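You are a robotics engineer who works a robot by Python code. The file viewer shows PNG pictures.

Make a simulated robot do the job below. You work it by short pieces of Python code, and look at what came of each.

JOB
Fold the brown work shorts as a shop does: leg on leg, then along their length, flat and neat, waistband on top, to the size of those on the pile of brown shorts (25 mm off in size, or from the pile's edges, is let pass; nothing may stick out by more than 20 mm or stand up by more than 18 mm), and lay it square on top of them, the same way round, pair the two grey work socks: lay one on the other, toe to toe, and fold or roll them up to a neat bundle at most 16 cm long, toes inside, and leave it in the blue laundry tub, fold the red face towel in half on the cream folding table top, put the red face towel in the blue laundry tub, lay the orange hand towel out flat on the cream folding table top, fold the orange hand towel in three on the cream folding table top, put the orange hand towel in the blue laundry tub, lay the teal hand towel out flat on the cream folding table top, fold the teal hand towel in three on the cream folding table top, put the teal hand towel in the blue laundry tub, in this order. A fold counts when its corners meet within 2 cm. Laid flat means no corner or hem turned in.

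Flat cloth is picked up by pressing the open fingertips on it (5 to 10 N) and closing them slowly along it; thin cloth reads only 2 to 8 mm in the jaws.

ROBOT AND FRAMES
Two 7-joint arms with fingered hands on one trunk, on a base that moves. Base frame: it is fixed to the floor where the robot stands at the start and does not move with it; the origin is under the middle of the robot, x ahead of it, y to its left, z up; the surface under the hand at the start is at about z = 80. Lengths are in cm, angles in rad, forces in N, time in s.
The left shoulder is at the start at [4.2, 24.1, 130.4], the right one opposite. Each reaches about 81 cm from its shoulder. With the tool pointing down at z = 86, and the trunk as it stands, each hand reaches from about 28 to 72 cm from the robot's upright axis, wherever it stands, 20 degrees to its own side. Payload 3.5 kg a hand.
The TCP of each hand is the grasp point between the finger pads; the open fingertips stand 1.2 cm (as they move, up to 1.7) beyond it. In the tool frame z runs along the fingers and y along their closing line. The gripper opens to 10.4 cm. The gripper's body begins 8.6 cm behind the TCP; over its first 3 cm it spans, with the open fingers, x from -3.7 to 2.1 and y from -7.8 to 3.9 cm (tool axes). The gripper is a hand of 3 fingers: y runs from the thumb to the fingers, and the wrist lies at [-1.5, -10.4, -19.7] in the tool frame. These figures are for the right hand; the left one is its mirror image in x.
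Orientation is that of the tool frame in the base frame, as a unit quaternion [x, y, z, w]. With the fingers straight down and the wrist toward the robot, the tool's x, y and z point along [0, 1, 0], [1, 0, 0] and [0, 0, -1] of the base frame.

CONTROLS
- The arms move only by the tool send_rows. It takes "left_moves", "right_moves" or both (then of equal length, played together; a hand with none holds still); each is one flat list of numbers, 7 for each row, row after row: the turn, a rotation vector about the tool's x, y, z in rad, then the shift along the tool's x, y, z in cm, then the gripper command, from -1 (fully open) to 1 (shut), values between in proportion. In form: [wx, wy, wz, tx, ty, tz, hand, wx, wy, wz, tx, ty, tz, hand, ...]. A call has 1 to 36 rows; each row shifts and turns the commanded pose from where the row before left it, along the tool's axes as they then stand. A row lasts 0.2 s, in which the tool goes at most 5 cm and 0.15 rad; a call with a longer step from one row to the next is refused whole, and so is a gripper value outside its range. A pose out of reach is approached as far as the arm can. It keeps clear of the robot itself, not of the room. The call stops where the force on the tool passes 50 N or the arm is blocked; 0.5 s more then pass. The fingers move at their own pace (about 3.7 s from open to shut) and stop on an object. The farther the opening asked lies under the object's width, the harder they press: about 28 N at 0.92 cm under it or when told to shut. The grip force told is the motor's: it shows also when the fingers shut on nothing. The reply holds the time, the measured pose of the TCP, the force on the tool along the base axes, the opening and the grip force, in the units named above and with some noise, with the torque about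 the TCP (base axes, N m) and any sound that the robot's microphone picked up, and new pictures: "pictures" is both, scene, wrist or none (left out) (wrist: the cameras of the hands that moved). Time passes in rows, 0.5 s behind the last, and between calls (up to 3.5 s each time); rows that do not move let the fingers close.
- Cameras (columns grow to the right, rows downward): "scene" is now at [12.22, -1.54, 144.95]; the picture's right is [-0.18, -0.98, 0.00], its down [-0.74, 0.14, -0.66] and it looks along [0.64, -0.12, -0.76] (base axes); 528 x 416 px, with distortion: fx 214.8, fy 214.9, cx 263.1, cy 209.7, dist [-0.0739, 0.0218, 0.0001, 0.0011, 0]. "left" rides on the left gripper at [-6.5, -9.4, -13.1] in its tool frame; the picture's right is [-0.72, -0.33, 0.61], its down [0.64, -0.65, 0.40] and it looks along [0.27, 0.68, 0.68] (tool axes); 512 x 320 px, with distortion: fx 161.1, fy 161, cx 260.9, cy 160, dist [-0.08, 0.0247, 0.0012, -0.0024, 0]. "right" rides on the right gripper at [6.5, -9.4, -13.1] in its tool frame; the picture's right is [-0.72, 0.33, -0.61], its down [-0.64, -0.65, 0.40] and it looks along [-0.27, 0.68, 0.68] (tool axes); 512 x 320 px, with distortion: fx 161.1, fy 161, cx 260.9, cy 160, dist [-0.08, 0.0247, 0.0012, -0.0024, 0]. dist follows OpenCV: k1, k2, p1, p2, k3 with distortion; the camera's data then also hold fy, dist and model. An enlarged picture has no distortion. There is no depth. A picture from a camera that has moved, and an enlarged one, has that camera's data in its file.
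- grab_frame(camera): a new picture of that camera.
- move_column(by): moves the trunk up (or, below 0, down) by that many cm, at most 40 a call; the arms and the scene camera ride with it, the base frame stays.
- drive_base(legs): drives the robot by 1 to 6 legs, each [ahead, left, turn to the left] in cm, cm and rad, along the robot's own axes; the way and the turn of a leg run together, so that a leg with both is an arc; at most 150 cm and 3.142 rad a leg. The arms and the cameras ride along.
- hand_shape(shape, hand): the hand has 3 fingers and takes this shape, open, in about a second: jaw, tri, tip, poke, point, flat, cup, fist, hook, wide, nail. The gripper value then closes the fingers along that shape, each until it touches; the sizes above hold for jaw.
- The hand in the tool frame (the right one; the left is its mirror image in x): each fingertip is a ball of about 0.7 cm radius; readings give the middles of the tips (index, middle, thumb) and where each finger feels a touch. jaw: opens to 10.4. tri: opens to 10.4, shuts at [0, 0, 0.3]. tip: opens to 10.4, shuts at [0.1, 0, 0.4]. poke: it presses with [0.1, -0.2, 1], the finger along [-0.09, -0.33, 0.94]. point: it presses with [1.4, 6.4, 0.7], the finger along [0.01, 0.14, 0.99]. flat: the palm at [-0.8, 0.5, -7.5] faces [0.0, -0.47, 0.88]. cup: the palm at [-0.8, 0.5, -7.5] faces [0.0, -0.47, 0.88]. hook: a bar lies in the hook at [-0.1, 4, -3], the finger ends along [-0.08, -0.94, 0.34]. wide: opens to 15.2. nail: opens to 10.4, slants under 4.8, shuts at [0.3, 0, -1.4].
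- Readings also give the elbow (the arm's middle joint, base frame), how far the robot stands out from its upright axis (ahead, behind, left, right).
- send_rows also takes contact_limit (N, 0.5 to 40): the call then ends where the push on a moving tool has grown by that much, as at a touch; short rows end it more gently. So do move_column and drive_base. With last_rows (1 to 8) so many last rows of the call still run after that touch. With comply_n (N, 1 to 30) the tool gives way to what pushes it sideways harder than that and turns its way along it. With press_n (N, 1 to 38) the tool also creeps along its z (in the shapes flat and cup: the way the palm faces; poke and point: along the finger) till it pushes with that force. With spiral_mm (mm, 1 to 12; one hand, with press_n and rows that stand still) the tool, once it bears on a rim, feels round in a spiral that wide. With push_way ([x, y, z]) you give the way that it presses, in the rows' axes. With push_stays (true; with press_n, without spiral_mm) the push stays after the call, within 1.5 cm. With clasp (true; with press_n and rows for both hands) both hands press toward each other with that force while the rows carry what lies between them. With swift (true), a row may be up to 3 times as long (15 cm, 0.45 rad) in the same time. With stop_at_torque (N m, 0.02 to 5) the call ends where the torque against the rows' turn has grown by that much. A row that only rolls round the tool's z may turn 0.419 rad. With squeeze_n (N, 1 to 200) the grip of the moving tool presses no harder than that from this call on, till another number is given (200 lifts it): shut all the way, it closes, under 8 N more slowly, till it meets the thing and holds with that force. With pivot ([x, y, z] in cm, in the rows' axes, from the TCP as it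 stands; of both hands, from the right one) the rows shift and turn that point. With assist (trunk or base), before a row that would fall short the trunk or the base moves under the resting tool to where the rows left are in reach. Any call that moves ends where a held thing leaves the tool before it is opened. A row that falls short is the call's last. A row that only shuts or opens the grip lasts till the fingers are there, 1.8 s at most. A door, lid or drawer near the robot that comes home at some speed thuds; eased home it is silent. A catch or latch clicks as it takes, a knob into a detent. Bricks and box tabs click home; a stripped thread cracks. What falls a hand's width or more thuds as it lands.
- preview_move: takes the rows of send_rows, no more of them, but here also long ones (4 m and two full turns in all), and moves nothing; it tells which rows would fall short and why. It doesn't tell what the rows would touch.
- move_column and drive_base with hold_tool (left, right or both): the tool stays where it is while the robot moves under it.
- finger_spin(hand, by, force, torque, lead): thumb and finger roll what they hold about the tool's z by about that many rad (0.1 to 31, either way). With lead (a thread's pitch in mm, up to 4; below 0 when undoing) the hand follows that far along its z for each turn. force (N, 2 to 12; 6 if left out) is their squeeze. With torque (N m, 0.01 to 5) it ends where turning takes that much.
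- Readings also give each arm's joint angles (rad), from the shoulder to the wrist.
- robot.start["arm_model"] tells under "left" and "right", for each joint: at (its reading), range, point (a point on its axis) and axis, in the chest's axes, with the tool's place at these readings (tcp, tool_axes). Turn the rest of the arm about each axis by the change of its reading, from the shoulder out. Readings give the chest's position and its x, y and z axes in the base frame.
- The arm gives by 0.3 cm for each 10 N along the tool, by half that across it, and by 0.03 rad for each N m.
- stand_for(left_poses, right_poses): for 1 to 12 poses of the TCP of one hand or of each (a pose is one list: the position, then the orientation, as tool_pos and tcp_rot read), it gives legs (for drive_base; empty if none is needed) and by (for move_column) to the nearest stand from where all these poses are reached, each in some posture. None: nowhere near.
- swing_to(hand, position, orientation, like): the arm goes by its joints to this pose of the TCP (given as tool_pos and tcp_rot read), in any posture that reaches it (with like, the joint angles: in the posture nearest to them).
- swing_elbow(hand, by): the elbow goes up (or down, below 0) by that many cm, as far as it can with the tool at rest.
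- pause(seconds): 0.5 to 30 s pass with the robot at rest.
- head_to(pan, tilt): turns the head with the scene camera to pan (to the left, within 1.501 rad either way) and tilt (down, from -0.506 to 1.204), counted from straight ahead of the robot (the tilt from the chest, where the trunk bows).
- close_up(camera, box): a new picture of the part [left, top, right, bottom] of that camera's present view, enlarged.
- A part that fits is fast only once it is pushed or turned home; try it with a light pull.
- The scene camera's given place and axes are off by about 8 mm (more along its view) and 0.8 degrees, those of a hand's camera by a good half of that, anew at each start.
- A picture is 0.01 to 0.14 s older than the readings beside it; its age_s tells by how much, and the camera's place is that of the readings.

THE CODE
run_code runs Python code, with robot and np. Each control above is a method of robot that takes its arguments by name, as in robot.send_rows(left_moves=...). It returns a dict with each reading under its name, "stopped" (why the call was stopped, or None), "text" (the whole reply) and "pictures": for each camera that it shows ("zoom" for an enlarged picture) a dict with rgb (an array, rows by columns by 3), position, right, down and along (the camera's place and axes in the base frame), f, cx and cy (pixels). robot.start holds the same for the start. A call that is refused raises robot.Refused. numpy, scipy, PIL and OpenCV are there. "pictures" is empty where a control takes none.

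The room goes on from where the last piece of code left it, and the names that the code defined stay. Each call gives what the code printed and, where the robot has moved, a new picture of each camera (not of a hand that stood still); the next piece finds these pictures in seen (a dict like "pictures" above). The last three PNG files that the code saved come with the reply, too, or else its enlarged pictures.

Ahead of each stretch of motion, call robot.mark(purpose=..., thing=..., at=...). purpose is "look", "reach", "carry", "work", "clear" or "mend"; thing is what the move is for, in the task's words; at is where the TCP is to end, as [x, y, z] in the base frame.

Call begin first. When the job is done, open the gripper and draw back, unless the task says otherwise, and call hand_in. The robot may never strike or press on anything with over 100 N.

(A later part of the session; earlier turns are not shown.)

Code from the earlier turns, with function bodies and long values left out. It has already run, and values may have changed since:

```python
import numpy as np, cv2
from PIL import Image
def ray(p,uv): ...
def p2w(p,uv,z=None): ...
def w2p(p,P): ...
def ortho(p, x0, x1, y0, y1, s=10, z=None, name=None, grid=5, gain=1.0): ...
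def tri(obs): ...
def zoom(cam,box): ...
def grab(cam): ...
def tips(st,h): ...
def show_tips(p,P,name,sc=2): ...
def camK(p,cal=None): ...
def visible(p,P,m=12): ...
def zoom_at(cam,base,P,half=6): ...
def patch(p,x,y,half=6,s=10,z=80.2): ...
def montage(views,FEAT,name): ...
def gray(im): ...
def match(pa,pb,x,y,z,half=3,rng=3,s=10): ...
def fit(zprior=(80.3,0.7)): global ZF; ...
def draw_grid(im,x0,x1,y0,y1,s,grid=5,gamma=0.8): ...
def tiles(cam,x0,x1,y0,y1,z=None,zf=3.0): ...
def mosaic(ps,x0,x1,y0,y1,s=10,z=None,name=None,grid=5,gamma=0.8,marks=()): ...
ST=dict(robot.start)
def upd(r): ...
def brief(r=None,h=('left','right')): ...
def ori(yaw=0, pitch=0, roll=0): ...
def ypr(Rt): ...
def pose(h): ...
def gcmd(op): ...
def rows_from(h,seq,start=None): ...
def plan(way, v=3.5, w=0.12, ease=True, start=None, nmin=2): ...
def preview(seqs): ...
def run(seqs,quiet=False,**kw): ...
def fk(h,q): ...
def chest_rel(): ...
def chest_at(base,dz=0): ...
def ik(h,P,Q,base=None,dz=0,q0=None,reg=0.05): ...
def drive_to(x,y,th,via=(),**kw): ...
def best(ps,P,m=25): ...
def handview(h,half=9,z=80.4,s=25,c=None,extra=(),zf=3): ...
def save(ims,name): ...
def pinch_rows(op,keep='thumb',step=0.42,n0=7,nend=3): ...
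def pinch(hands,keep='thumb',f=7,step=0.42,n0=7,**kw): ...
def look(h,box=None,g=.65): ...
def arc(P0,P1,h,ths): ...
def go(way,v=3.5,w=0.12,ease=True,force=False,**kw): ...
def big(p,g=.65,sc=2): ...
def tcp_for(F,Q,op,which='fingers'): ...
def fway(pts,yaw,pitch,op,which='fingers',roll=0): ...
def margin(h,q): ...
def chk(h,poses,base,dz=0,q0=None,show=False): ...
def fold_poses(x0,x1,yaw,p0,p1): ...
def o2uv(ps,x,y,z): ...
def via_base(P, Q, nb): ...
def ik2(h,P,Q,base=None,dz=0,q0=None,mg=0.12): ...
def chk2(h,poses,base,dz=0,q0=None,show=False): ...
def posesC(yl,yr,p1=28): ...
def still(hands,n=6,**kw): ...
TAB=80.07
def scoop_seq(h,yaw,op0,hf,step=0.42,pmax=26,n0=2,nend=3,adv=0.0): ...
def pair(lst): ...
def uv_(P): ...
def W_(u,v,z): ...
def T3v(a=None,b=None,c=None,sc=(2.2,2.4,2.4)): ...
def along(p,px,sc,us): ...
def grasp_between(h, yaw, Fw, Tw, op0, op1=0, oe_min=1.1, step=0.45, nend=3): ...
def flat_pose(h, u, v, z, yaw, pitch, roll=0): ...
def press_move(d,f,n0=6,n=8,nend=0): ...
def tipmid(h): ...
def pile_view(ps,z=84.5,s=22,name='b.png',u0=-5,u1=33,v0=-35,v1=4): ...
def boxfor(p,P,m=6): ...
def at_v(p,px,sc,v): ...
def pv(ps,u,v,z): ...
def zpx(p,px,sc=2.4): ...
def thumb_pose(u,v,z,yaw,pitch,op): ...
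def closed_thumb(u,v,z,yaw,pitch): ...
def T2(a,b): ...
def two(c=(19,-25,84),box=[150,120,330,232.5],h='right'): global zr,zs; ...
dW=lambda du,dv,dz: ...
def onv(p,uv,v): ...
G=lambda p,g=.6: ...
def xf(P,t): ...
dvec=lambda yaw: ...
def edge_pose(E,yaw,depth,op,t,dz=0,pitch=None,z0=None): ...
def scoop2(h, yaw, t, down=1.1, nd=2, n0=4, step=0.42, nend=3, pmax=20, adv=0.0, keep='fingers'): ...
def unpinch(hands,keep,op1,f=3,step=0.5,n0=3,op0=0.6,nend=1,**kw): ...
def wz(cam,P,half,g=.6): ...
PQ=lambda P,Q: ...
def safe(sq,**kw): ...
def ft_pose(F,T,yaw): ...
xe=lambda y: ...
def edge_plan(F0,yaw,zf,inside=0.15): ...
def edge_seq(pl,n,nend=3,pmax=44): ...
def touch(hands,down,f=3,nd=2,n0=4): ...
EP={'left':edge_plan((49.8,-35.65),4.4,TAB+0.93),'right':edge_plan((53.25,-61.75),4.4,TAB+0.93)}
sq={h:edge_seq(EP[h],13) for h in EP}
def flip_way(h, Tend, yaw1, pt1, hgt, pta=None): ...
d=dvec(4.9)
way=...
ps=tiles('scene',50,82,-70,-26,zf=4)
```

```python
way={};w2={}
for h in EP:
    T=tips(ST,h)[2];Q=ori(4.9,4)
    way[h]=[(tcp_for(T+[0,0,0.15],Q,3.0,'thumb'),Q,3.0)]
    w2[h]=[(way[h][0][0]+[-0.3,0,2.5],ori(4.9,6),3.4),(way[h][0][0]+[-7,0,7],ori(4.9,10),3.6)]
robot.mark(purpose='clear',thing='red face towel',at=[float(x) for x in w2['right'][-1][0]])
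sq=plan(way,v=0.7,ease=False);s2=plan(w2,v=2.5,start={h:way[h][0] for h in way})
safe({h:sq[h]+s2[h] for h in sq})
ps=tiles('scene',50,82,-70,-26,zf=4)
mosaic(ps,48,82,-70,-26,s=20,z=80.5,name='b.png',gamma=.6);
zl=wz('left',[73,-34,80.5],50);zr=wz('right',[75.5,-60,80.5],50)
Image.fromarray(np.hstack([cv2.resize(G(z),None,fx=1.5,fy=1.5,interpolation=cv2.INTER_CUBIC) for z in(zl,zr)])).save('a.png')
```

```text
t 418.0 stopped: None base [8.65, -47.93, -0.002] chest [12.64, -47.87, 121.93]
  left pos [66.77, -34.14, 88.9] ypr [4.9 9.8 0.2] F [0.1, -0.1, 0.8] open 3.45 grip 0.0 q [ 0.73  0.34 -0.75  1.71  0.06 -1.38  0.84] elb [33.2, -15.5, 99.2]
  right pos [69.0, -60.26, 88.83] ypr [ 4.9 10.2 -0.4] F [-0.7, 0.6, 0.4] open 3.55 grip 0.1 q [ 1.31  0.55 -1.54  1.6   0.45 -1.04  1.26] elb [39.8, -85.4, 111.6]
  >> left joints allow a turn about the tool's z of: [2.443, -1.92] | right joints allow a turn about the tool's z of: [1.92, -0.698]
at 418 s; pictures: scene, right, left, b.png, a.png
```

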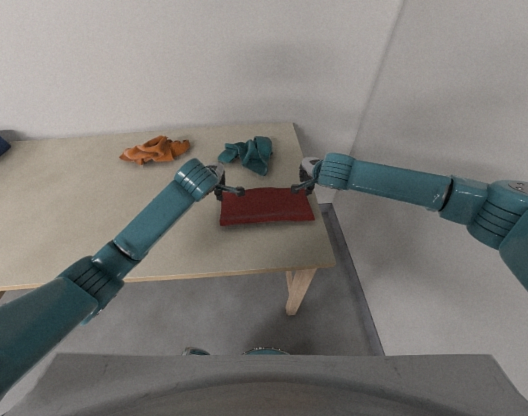

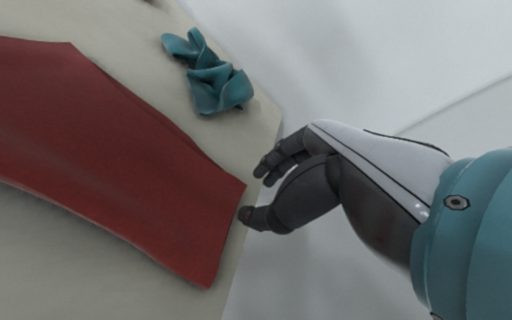

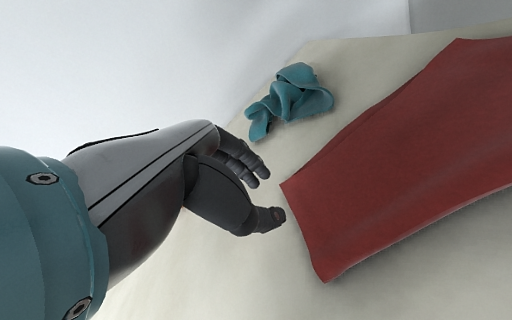

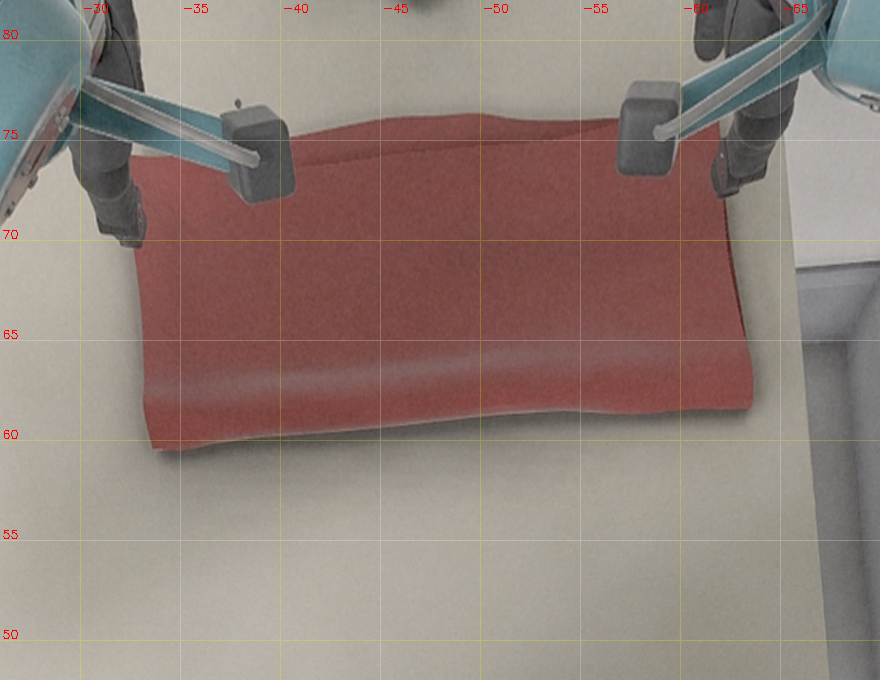

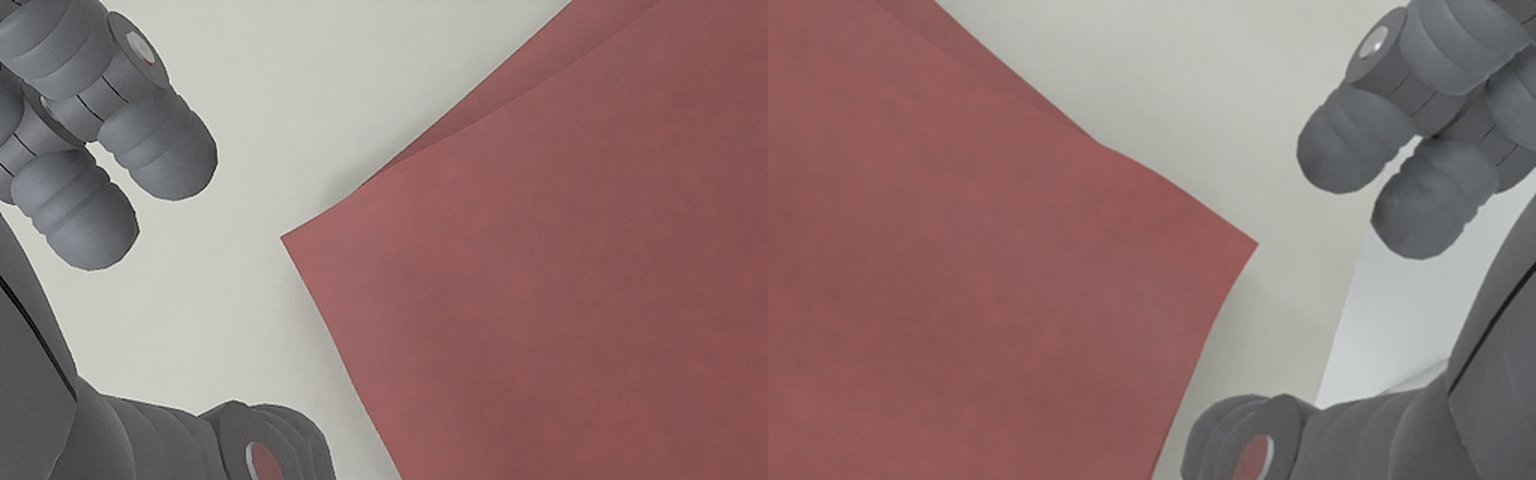

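```python
zl2=wz('left',[75.5,-61.5,80.5],45);zr2=wz('right',[73.3,-32.5,80.5],45)
Image.fromarray(np.hstack([cv2.resize(G(z),None,fx=1.5,fy=1.5,interpolation=cv2.INTER_CUBIC) for z in(zl2,zr2)])).save('a.png')
for z in (80.7,81.2): print(z,p2w(zl,np.array((281,237))/1.5,z).round(2),p2w(zr,np.array((1258-768,243))/1.5,z).round(2))
```

```text
80.7 [ 74.33 -31.94  80.7 ] [ 77.29 -62.09  80.7 ]
81.2 [ 73.86 -32.18  81.2 ] [ 76.76 -61.9   81.2 ]
at 418 s; pictures: a.png
```

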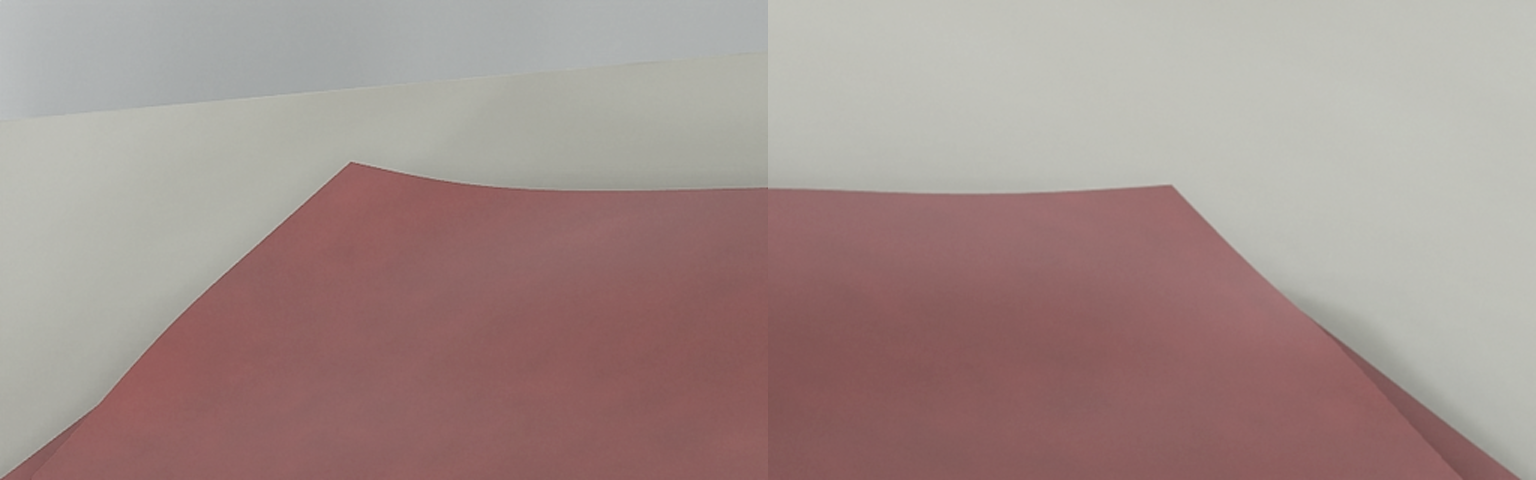

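```python
print('left corner',tri([(zl,np.array((281,237))/1.5),(zr2,np.array((1172-768,185))/1.5)]))
print('right corner',tri([(zr,np.array((1258-768,243))/1.5),(zl2,np.array((351,162))/1.5)]))
print(ST['trunk travel left (down, up)'])
def tubposes(xs,xe_,pt=15,hw=12):
    d=dvec(4.6);n=dvec(94.6);C=lambda x:np.array([x,92.9+(x-89)*0.08,0])
    return {h:[(C(xs)+sg*hw*n+[0,0,95],ori(4.6,30)),(C(xe_)+sg*hw*n+[0,0,82],ori(4.6,pt))] for h,sg in(('left',1),('right',-1))}
for xs,xe_ in((102,90),(100,88),(96,84)):
  for hw in (12,9.5):
    tp=tubposes(xs,xe_,hw=hw)
    r=robot.stand_for(left_poses=[PQ(*p) for p in tp['left']],right_poses=[PQ(*p) for p in tp['right']])
    print(xs,hw,r['text'].replace('\n',' '),[(b,dz,chk2('left',tp['left'],b,dz),chk2('right',tp['right'],b,dz)) for b in([24.5,70,.25],[24.5,66,.3]) for dz in(0,-10)])
```

```text
left corner (array([ 74.  , -32.12,  81.1 ]), [0.03, 0.03])
right corner (array([ 76.54, -61.82,  81.41]), [0.01, 0.01])
[-31.3, 44.1]
102 12 legs: None by: None [([24.5, 70, 0.25], 0, 2.72, 1.02), ([24.5, 70, 0.25], -10, 0.0, 0.0), ([24.5, 66, 0.3], 0, 4.68, 1.94), ([24.5, 66, 0.3], -10, 0.87, 0.0)]
102 9.5 legs: None by: None [([24.5, 70, 0.25], 0, 2.53, 2.13), ([24.5, 70, 0.25], -10, 0.0, 0.0), ([24.5, 66, 0.3], 0, 4.34, 3.15), ([24.5, 66, 0.3], -10, 0.53, 0.0)]
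100 12 legs: [[15.0, 120.0, 0.0], [0.0, 0.0, 0.262]] by: -10.0 [([24.5, 70, 0.25], 0, 0.85, 0.0), ([24.5, 70, 0.25], -10, 0.0, 0.0), ([24.5, 66, 0.3], 0, 2.82, 0.39), ([24.5, 66, 0.3], -10, 0.0, 0.0)]
100 9.5 legs: [[15.0, 120.0, 0.0], [0.0, 0.0, 0.262]] by: -10.0 [([24.5, 70, 0.25], 0, 0.64, 0.55), ([24.5, 70, 0.25], -10, 0.0, 0.0), ([24.5, 66, 0.3], 0, 2.47, 1.64), ([24.5, 66, 0.3], -10, 0.0, 0.0)]
96 12 legs: [[15.0, 120.0, 0.0], [0.0, 0.0, 0.262]] by: -10.0 [([24.5, 70, 0.25], 0, 0.0, 0.0), ([24.5, 70, 0.25], -10, 0.0, 0.0), ([24.5, 66, 0.3], 0, 0.0, 0.0), ([24.5, 66, 0.3], -10, 0.0, 0.0)]
96 9.5 legs: [[15.0, 120.0, 0.0], [0.0, 0.0, 0.262]] by: -10.0 [([24.5, 70, 0.25], 0, 0.0, 0.0), ([24.5, 70, 0.25], -10, 0.0, 0.0), ([24.5, 66, 0.3], 0, 0.0, 0.0), ([24.5, 66, 0.3], -10, 0.0, 0.0)]
at 418 s; pictures: scene
```

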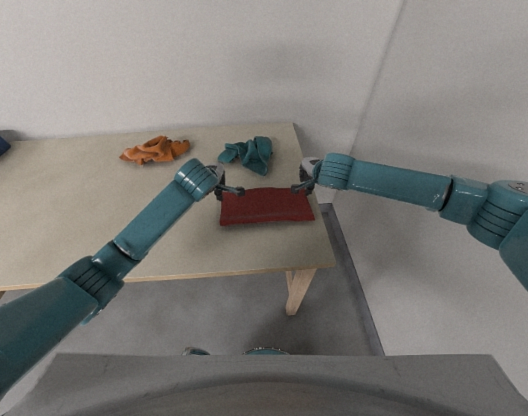

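```python
CR={'left':(59.7,-38.0),'right':(61.15,-59.0)}
tg={h:edge_pose(CR[h],4.4,3.2,3.1,.55,0) for h in CR}
robot.mark(purpose='reach',thing='red face towel',at=[float(x) for x in tg['right'][0]])
go({h:[(tg[h][0]+[-1.2,0,8.0],tg[h][1],3.1)] for h in CR},v=3)
upd(robot.move_column(by=-6));brief()
go({h:[(tg[h][0]+[0,0,1.4],tg[h][1],3.1)] for h in CR},v=1)
Image.fromarray(np.hstack([handview('left',7,80.9,34),handview('right',7,80.9,34)])).save('a.png')
Image.fromarray(np.hstack([look('left',[195,140,355,240]),look('right',[170,140,330,240])])).save('b.png')
```

```text
t 419.6 stopped: None base [8.65, -47.93, -0.002] chest [12.64, -47.87, 121.95]
  left pos [59.37, -37.93, 89.34] ypr [4.3 8.3 0.2] F [0.1, 0.3, 0.7] open 3.1 grip 0.1 q [ 0.64  0.33 -0.83  1.96 -0.02 -1.58  0.92] elb [30.9, -16.2, 97.3]
  right pos [60.83, -58.89, 89.41] ypr [4.5 7.9 0.3] F [0.0, 0.6, 0.8] open 3.14 grip 0.1 q [ 1.27  0.63 -1.55  1.93  0.4  -1.26  1.4 ] elb [38.3, -87.5, 111.2]
  >> left joints allow a turn about the tool's z of: [4.014, -1.047] | right joints allow a turn about the tool's z of: [2.094, -0.873]
t 420.9 stopped: None base [8.65, -47.93, -0.002] chest [14.42, -47.87, 115.95]
  left pos [59.42, -37.97, 83.47] ypr [ 4.2  8.2 -0.1] F [0.3, 0.3, 0.6] open 3.1 grip 0.0 q [ 0.43  0.07 -0.54  2.03 -0.26 -1.57  0.56] elb [26.8, -23.3, 87.1]
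  right pos [60.85, -58.88, 83.49] ypr [4.5 7.9 0.3] F [-0.7, 0.7, 0.9] open 3.14 grip 0.1 q [ 0.77  0.48 -0.9   2.    0.18 -1.46  0.92] elb [33.4, -84.0, 93.7]
t 422.2 stopped: None base [8.65, -47.93, -0.002] chest [14.45, -47.88, 116.0]
  left pos [60.6, -37.94, 82.68] ypr [4.7 7.7 0.3] F [-0.2, 0.5, 0.8] open 3.1 grip 0.0 q [ 0.52  0.16 -0.62  1.96 -0.18 -1.56  0.69] elb [28.9, -20.9, 88.2]
  right pos [62.0, -58.94, 82.73] ypr [4.5 7.8 0.2] F [-0.4, 0.7, 0.2] open 3.14 grip 0.0 q [ 0.78  0.48 -0.91  1.95  0.18 -1.41  0.91] elb [33.7, -83.8, 93.8]
  >> left joints allow a turn about the tool's z of: [4.014, -0.873] | right joints allow a turn about the tool's z of: [1.396, -3.84]
at 422 s; pictures: scene, right, left, a.png, b.png
```

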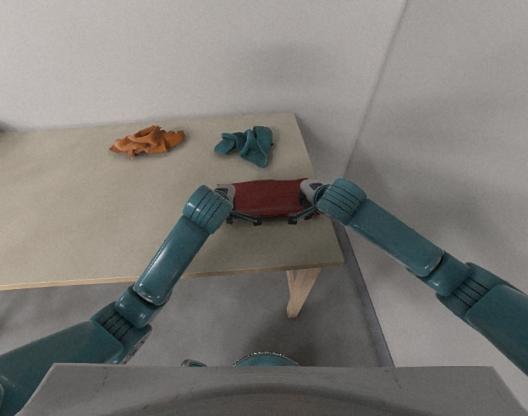

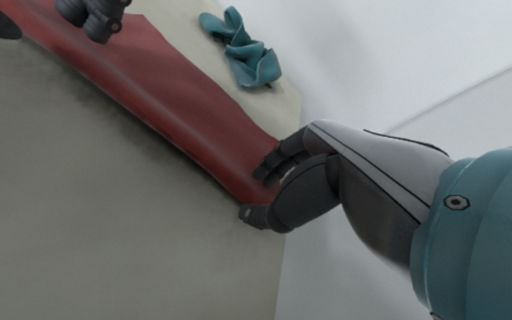

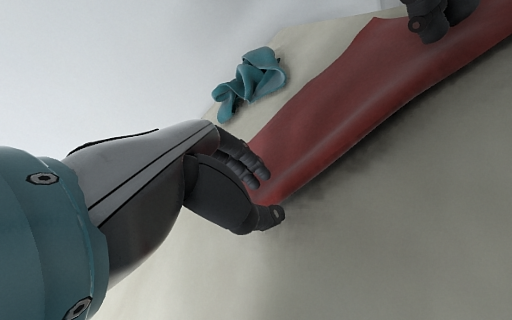

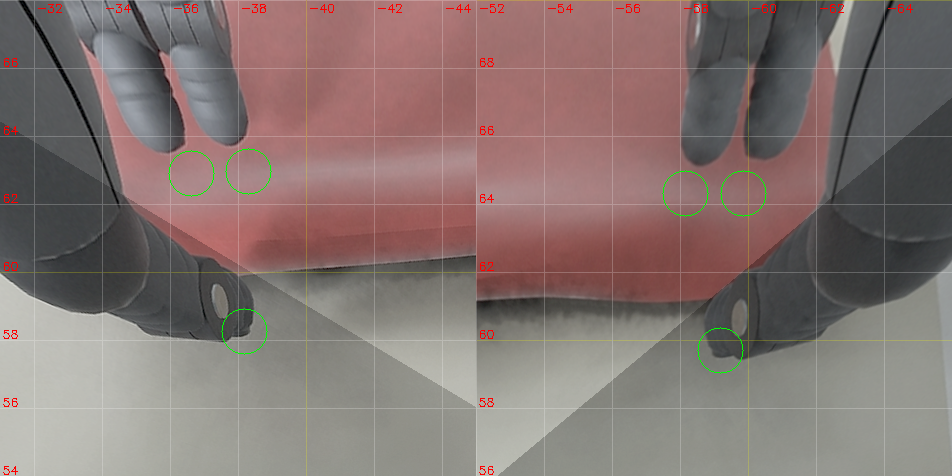

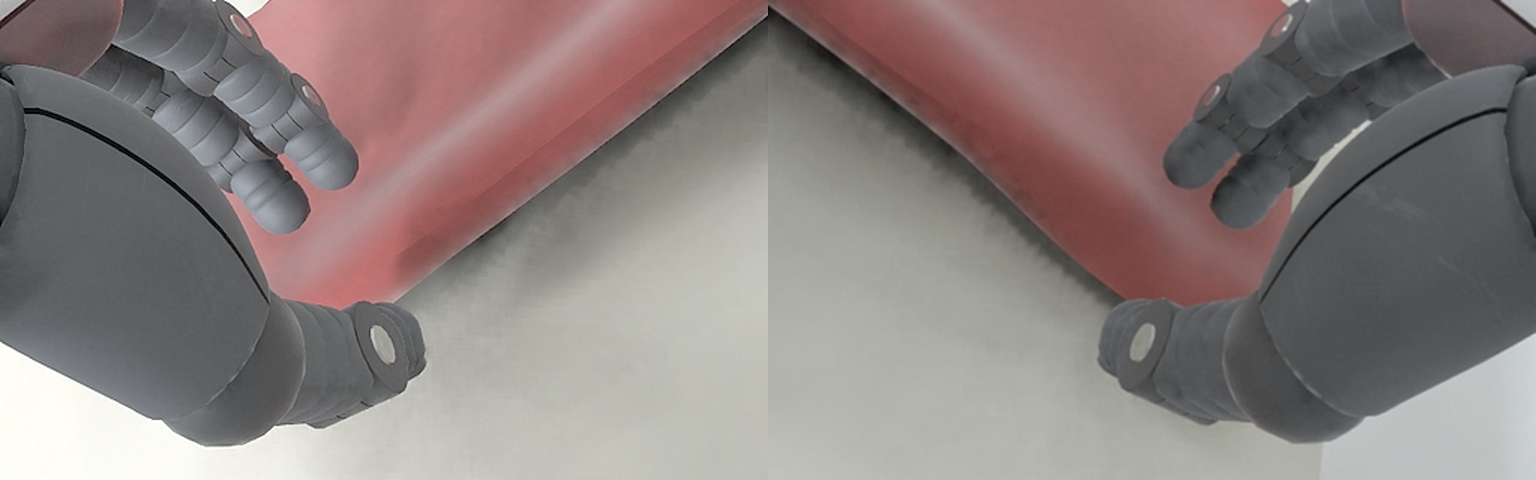

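```python
go({h:[(tg[h][0]+[0.15,0,0.1],tg[h][1],3.1)] for h in CR},v=0.7)
sq={h:scoop2(h,4.4,.55,down=0,nd=0,n0=2,pmax=16) for h in CR}
run(sq,press_n=3.5,squeeze_n=9)
for h in EP: print(tips(ST,h).round(2),ST[h+'_fingertips'])
Image.fromarray(np.hstack([look('left',[195,140,355,240]),look('right',[170,140,330,240])])).save('b.png')
```

```text
t 423.3 stopped: None base [8.65, -47.93, -0.002] chest [14.42, -47.88, 115.92]
  left pos [60.75, -37.96, 81.57] ypr [ 4.3  8.3 -0.4] F [0.1, 0.3, 2.6] open 3.09 grip 0.2 q [ 0.53  0.21 -0.67  1.95 -0.15 -1.52  0.76] elb [29.2, -19.3, 88.4]
  right pos [62.21, -58.95, 81.61] ypr [ 4.   8.4 -0.3] F [-0.2, 0.3, 2.5] open 3.15 grip 0.0 q [ 0.76  0.47 -0.92  1.92  0.14 -1.39  0.92] elb [33.4, -83.5, 93.4]
  >> left_touch: [-, -, [-0.36, -2.68, 1.25]] | right_touch: [-, -, [0.44, -2.69, 1.21]] | left joints allow a turn about the tool's z of: [4.014, -1.047] | right joints allow a turn about the tool's z of: [1.396, -3.665]
t 426.6 stopped: None base [8.65, -47.93, -0.002] chest [14.44, -47.87, 115.91]
  left pos [62.02, -37.8, 81.46] ypr [ 4.2 15.9 -0. ] F [-1.2, 0.0, 2.8] open 1.06 grip 9.6 q [ 0.49  0.24 -0.7   1.94 -0.27 -1.39  0.82] elb [28.1, -18.6, 88.1]
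  right pos [63.42, -58.8, 81.72] ypr [ 4.7 15.8 -0. ] F [-1.6, 1.5, 3.5] open 1.12 grip 9.2 q [ 0.72  0.48 -0.93  1.93  0.   -1.27  0.96] elb [32.3, -84.0, 92.8]
  >> left joints allow a turn about the tool's z of: [4.189, -0.873] | right joints allow a turn about the tool's z of: [1.745, -4.014]
[[ 63.12 -38.4   81.48]
 [ 63.09 -36.71  81.44]
 [ 61.36 -37.95  81.22]] [[-0.68, 1.02, 0.27], [1.01, 1.1, 0.33], [-0.1, -0.71, 0.05]]
[[ 64.35 -58.12  81.7 ]
 [ 64.68 -59.82  81.79]
 [ 62.49 -58.68  81.35]] [[0.6, 0.94, 0.29], [-1.12, 1.15, 0.25], [0.2, -0.98, 0.11]]
at 427 s; pictures: scene, right, left, b.png
```

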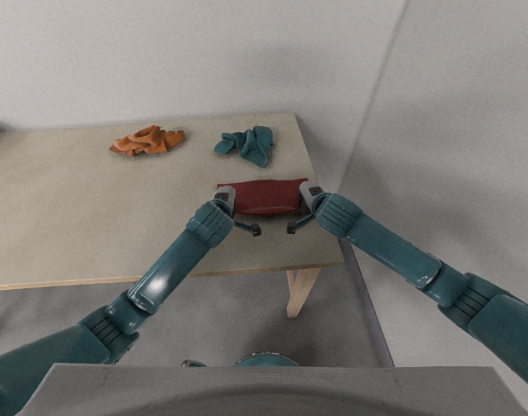

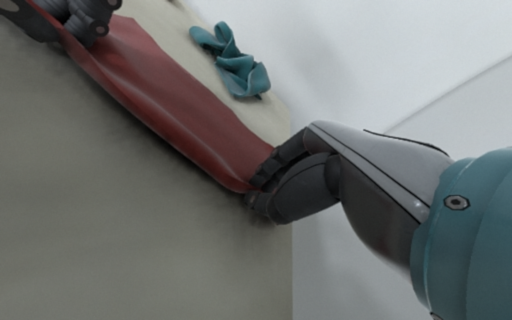

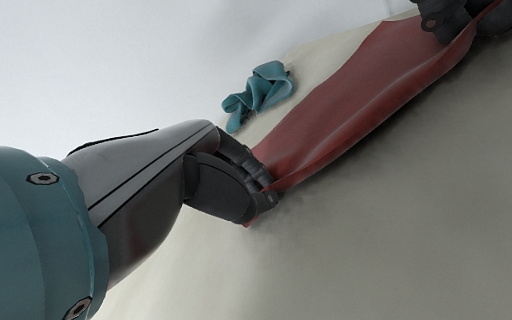

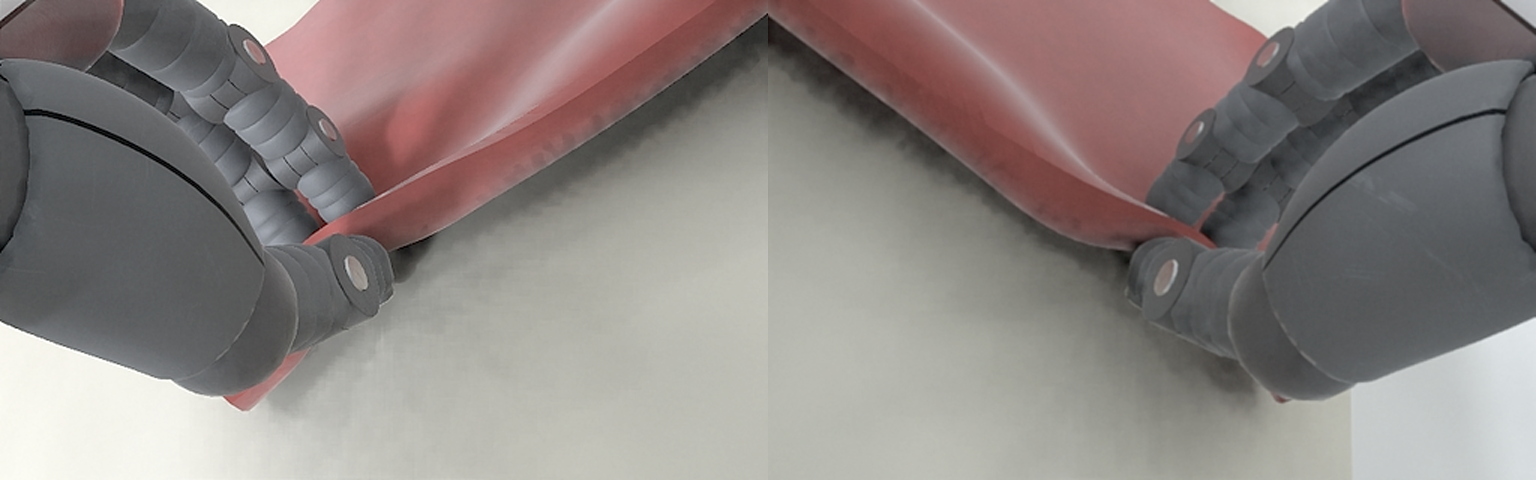

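```python
def pair(C,yaw,hw,pt,op=0):
    n=dvec(yaw+90);return {'left':(np.array(C,float)+hw*n,ori(yaw,pt),op),'right':(np.array(C,float)-hw*n,ori(yaw,pt),op)}
def pway(l): return {h:[x[h] for x in l] for h in('left','right')}
pl,pr=pose('left')[0],pose('right')[0];C0=(pl+pr)/2;HW=np.linalg.norm(pl-pr)/2;print(C0,HW)
robot.mark(purpose='carry',thing='red face towel',at=[88,82.5,82])
go(pway([pair(C0+[3,0.2,5],3.8,HW,22),pair(C0+[9.5,0.6,14],1,HW,28),pair([77,-47,105.5],-10,HW,30)]),v=2.8)
z=wz('scene',[77,-47,98],90);Image.fromarray(G(z)).resize((1056,832),Image.LANCZOS).save('b.png')
```

```text
[ 62.72 -48.3   81.59] 10.524110413711936
t 429.8 stopped: None base [8.65, -47.93, -0.002] chest [14.45, -47.87, 116.01]
  left pos [78.89, -36.67, 105.4] ypr [-9.9 29.9  0.2] F [-1.5, 0.5, 2.2] open 1.06 grip 8.6 q [ 1.12  0.2  -0.51  1.58  0.22 -1.23  0.41] elb [42.3, -19.2, 100.5]
  right pos [75.28, -57.43, 105.34] ypr [-10.1  30.1   0. ] F [-1.8, 1.4, 0.3] open 0.9 grip 8.7 q [ 1.22  0.18 -0.81  1.67 -0.07 -1.57  0.9 ] elb [43.3, -75.5, 102.41]
  >> left joints allow a turn about the tool's z of: [1.745, -1.92] | right joints allow a turn about the tool's z of: [1.571, -2.443]
at 431 s; pictures: scene, right, left, b.png
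```

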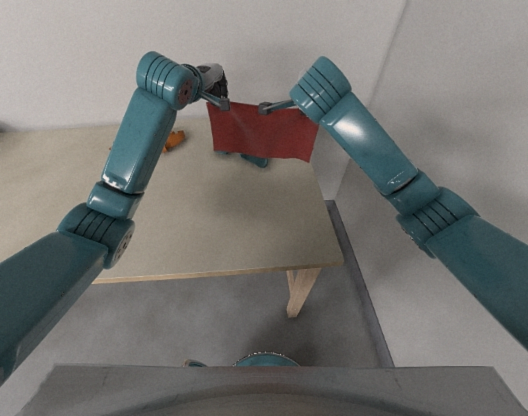

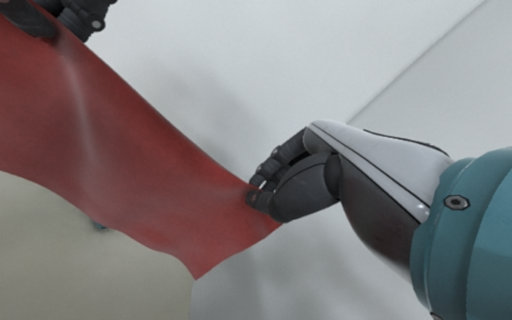

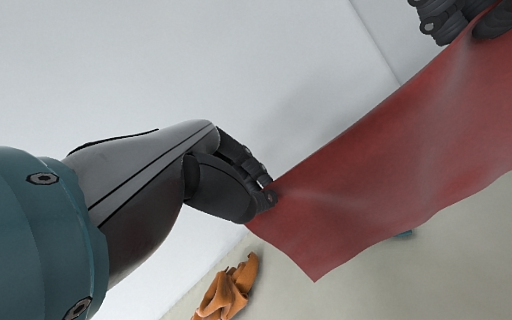

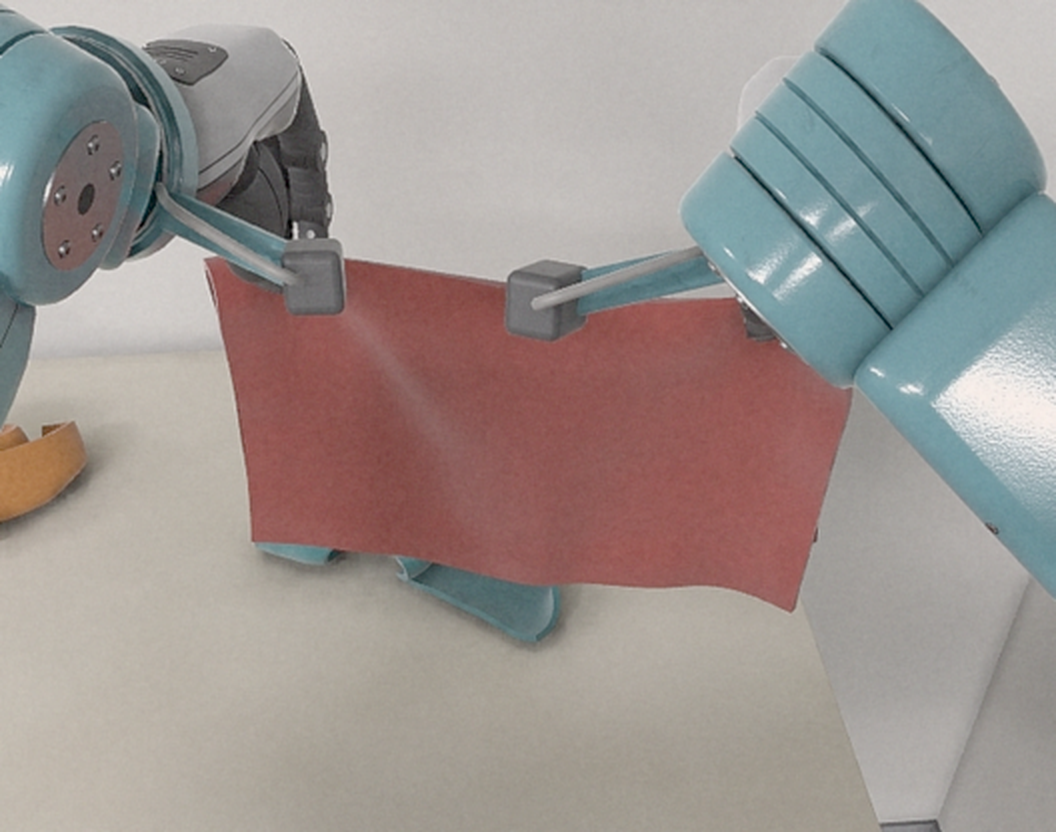

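```python
drive_to(23.3,71.5,0.26,via=[(16,30,0.15)])
ps=tiles('scene',66,114,68,118,z=84,zf=3)
mosaic(ps,60,116,64,120,s=14,z=88,name='a.png',gamma=.7);
pl,pr=pose('left')[0],pose('right')[0];print((pl+pr)/2)
```

```text
legs [[13.104, 77.248, 0.152], [15.603, 39.165, 0.11]]
t 437.3 stopped: None base [23.69, 71.74, 0.254] chest [29.14, 73.44, 116.01]
  left pos [88.62, 100.67, 105.35] ypr [ 4.9 29.8  0.1] F [-1.4, -0.2, 1.8] open 1.04 grip 9.0 q [ 1.12  0.2  -0.51  1.58  0.22 -1.23  0.41] elb [48.7, 108.2, 100.4]
  right pos [90.39, 79.7, 105.33] ypr [ 4.7 30.1  0.2] F [-2.1, 0.8, 1.0] open 0.9 grip 8.9 q [ 1.22  0.19 -0.81  1.67 -0.07 -1.57  0.9 ] elb [64.1, 54.0, 102.4]
[ 89.5   90.19 105.34]
at 438 s; pictures: scene, right, left, a.png
```

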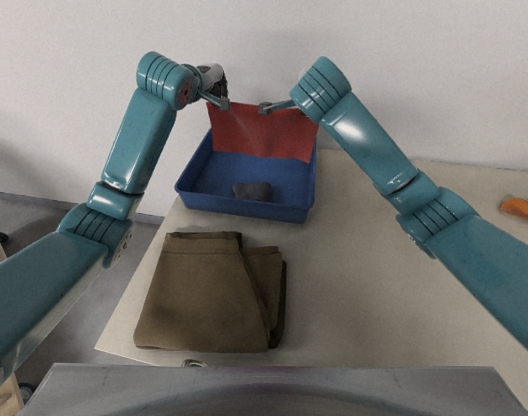

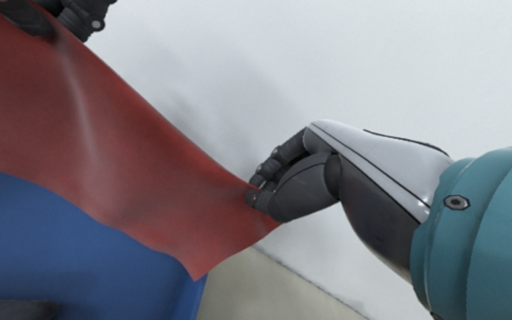

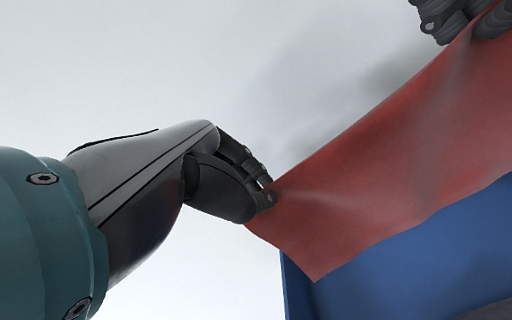

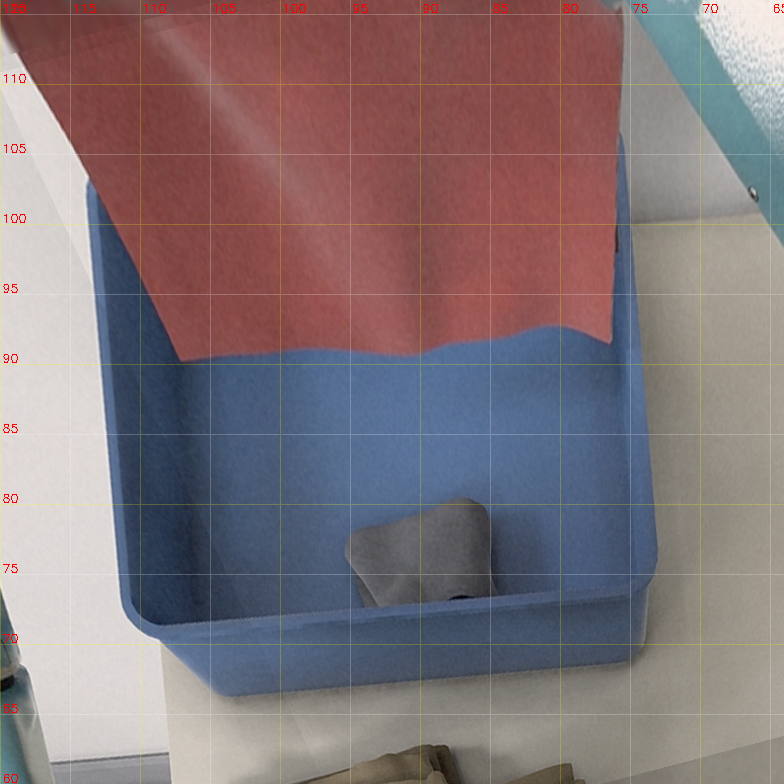

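```python
S,Lc,Rc=grab('scene'),grab('left'),grab('right')
print(S['position'],tri([(S,(213.5,151)),(Lc,(316,282))]),tri([(S,(309.5,163)),(Rc,(195,279))]))
yc=lambda x:92.3+(x-76)*0.083
way=pway([pair([96,93.6,103.5],4.7,HW,30),pair([100.3,yc(100.3),96.5],4.7,HW,32),pair([94.3,yc(94.3),88.7],4.7,HW,26),pair([87.3,yc(87.3),82.4],4.7,HW,17)])
preview(plan(way,v=2.0));
```

```text
[ 39.73  76.21 129.88] (array([ 88.79, 106.03,  89.  ]), [0.08, 0.08]) (array([90.9 , 76.09, 88.65]), [0.0, 0.0])
preview: every row is in reach
left fingertips at the last pose, as now bent (base frame): [[87.5, 103.3, 82.4], [87.4, 104.9, 82.5], [85.9, 103.5, 82.2]]
right fingertips at the last pose, as now bent (base frame): [[89.1, 83.3, 82.4], [89.1, 81.7, 82.4], [87.4, 82.7, 82.1]]
at 438 s; pictures: scene
```

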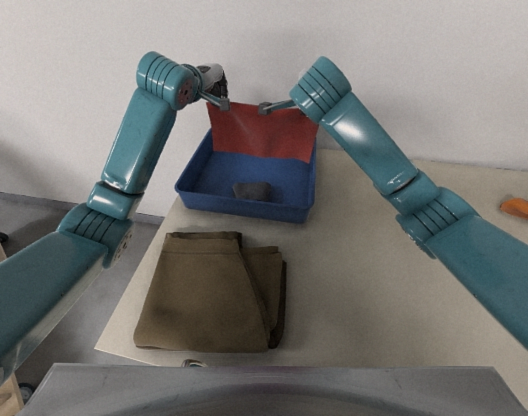

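```python
zs=wz('scene',[90.5,76,95],40);zr=zoom('right',[150,190,310,290]);zl=zoom('left',[220,190,380,290])
Image.fromarray(G(zs,.55)).resize((1056,832),Image.LANCZOS).save('a.png')
Image.fromarray(np.hstack([cv2.resize(G(z,.55),None,fx=1.5,fy=1.5,interpolation=cv2.INTER_CUBIC) for z in(zl,zr)])).save('b.png')
```

```text
at 438 s; pictures: a.png, b.png
```

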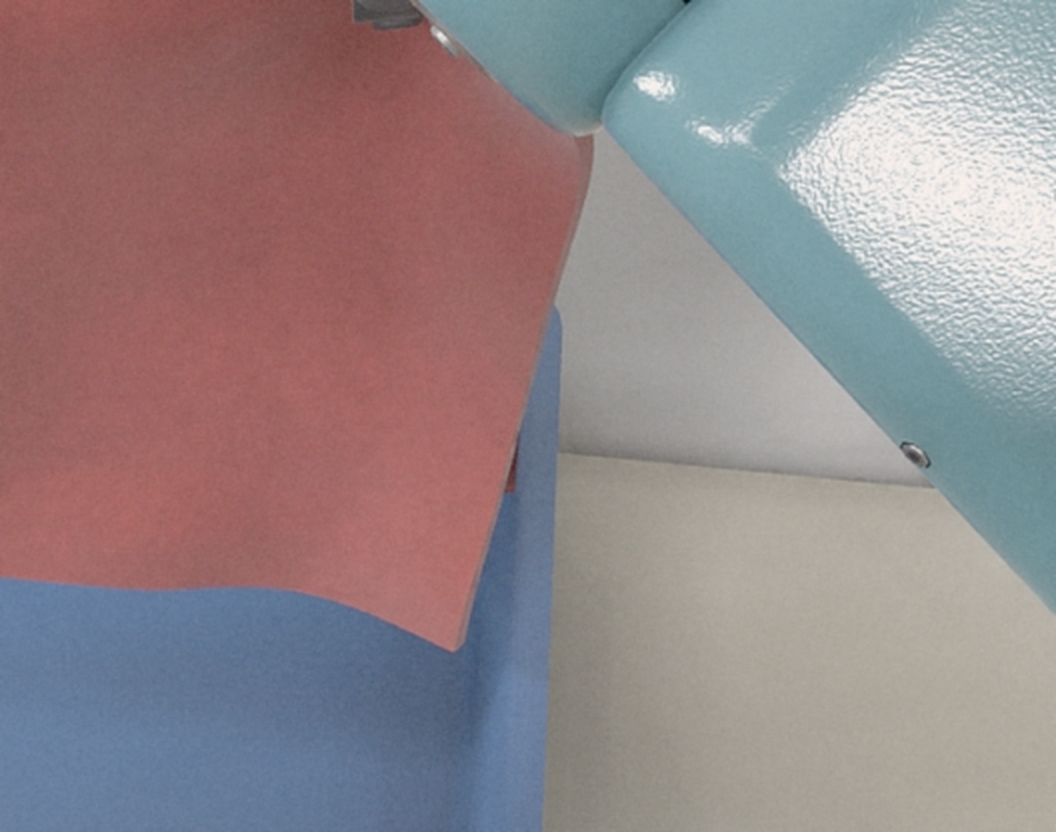

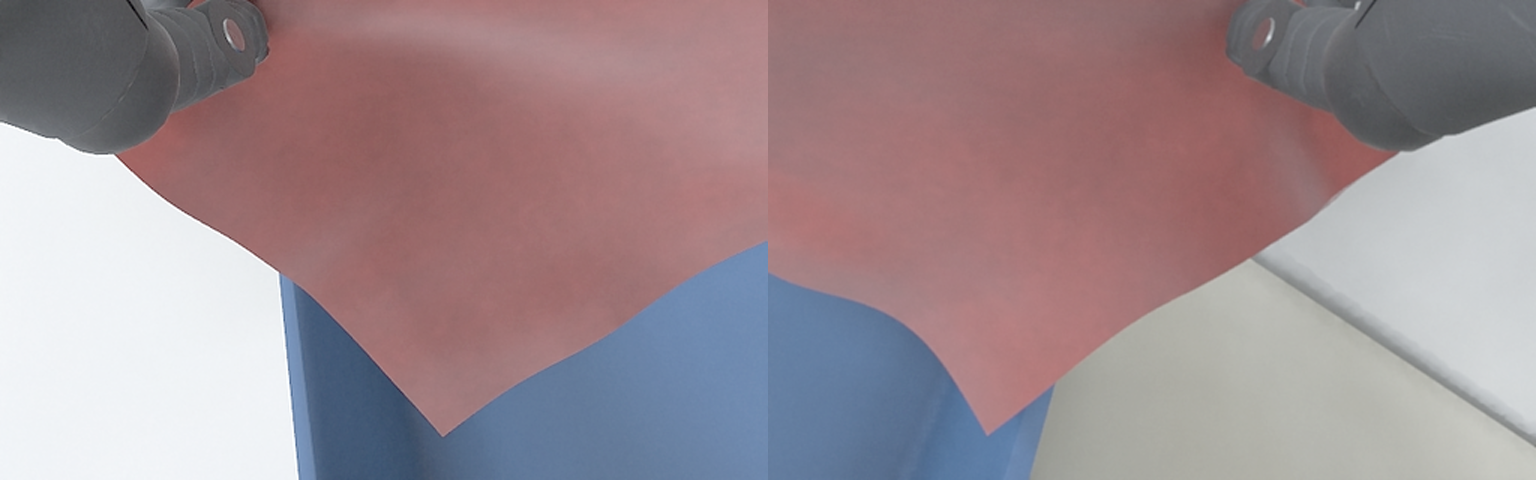

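```python
for X,pt in ((102.5,32),(102.5,40),(102.5,46),(101.5,40),(103.5,42)):
    way=pway([pair([97,93.8,103.5],4.7,HW,32),pair([X-1,yc(X),97.3],4.7,HW,pt),pair([X-3,yc(X),94.2],4.7,HW,pt),pair([X,yc(X),93.8],4.7,HW,pt)])
    sq=plan(way,v=2.0);t=robot.preview_move(**{h+'_moves':[float(x) for x in rows_from(h,s).ravel()] for h,s in sq.items()})['text'];print(X,pt,t[:230].split('\nleft f')[0])
ps=tiles('right',88,112,72,100,z=80.5,zf=2.5)
Image.fromarray(draw_grid(mosaic(ps,80,114,70,104,s=22,z=80.5),80,114,70,104,22,5,.6)).save('a.png')
```

```text
102.5 32 left hand would fall short: row 14 (row 14: the arm is stretched; short by 0.5 cm and 0.0 rad; the last pose is in reach with the trunk moved by -10.0 cm; with assist the robot looks for a place from which the rows are in reach)
l
102.5 40 every row is in reach
102.5 46 every row is in reach
101.5 40 every row is in reach
103.5 42 left hand would fall short: row 14 (row 14: the arm is stretched; short by 0.7 cm and 0.0 rad; the last pose is in reach with the trunk moved by -10.0 cm; with assist the robot looks for a place from which the rows are in reach)
l
at 438 s; pictures: scene, a.png
```

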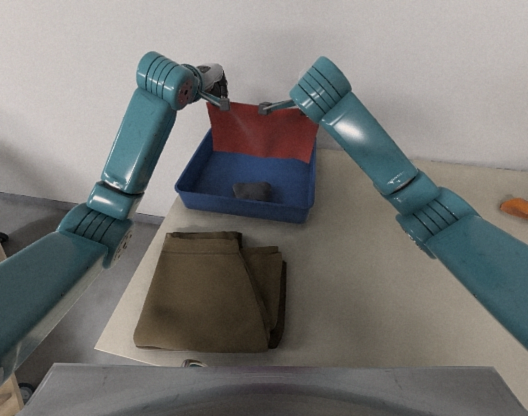

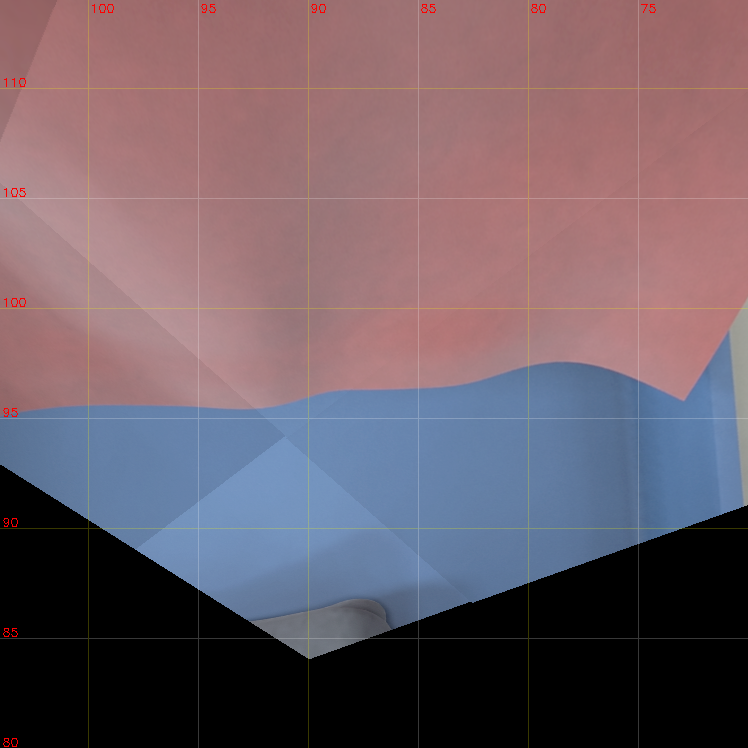

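```python
robot.mark(purpose='carry',thing='red face towel',at=[92,83.3,82.4])
go(pway([pair([95.5,93.3,104.8],4.7,HW,34),pair([100.8,yc(101)-0.5,101.5],4.7,HW,40),pair([102,yc(102)-0.5,97.8],4.7,HW,42)]),v=2.0)
zs=wz('scene',[102,94,86],60);zr=wz('right',[102,84,82],70);zl=wz('left',[101,104,82],70)
Image.fromarray(G(zs,.55)).resize((1056,832),Image.LANCZOS).save('a.png')
Image.fromarray(np.hstack([cv2.resize(G(z,.55),None,fx=1.5,fy=1.5,interpolation=cv2.INTER_CUBIC) for z in(zl,zr)])).save('b.png')
```

```text
t 440.3 stopped: None base [23.7, 71.79, 0.254] chest [29.16, 73.45, 115.99]
  left pos [101.13, 104.4, 97.85] ypr [ 4.4 41.8  0.2] F [-1.2, -0.3, 2.9] open 1.04 grip 8.9 q [ 1.27  0.05 -0.56  0.7   0.14 -0.36  0.38] elb [52.2, 104.3, 104.3]
  right pos [102.86, 83.47, 97.78] ypr [ 4.7 42.   0. ] F [-2.8, 0.6, 1.6] open 0.89 grip 9.1 q [ 1.26  0.01 -0.89  0.9  -0.42 -0.89  1.21] elb [63.4, 59.5, 103.4]
  >> left joints allow a turn about the tool's z of: [0.0, -0.698] | right joints allow a turn about the tool's z of: [0.524, -0.873]
at 441 s; pictures: scene, right, left, a.png, b.png
```

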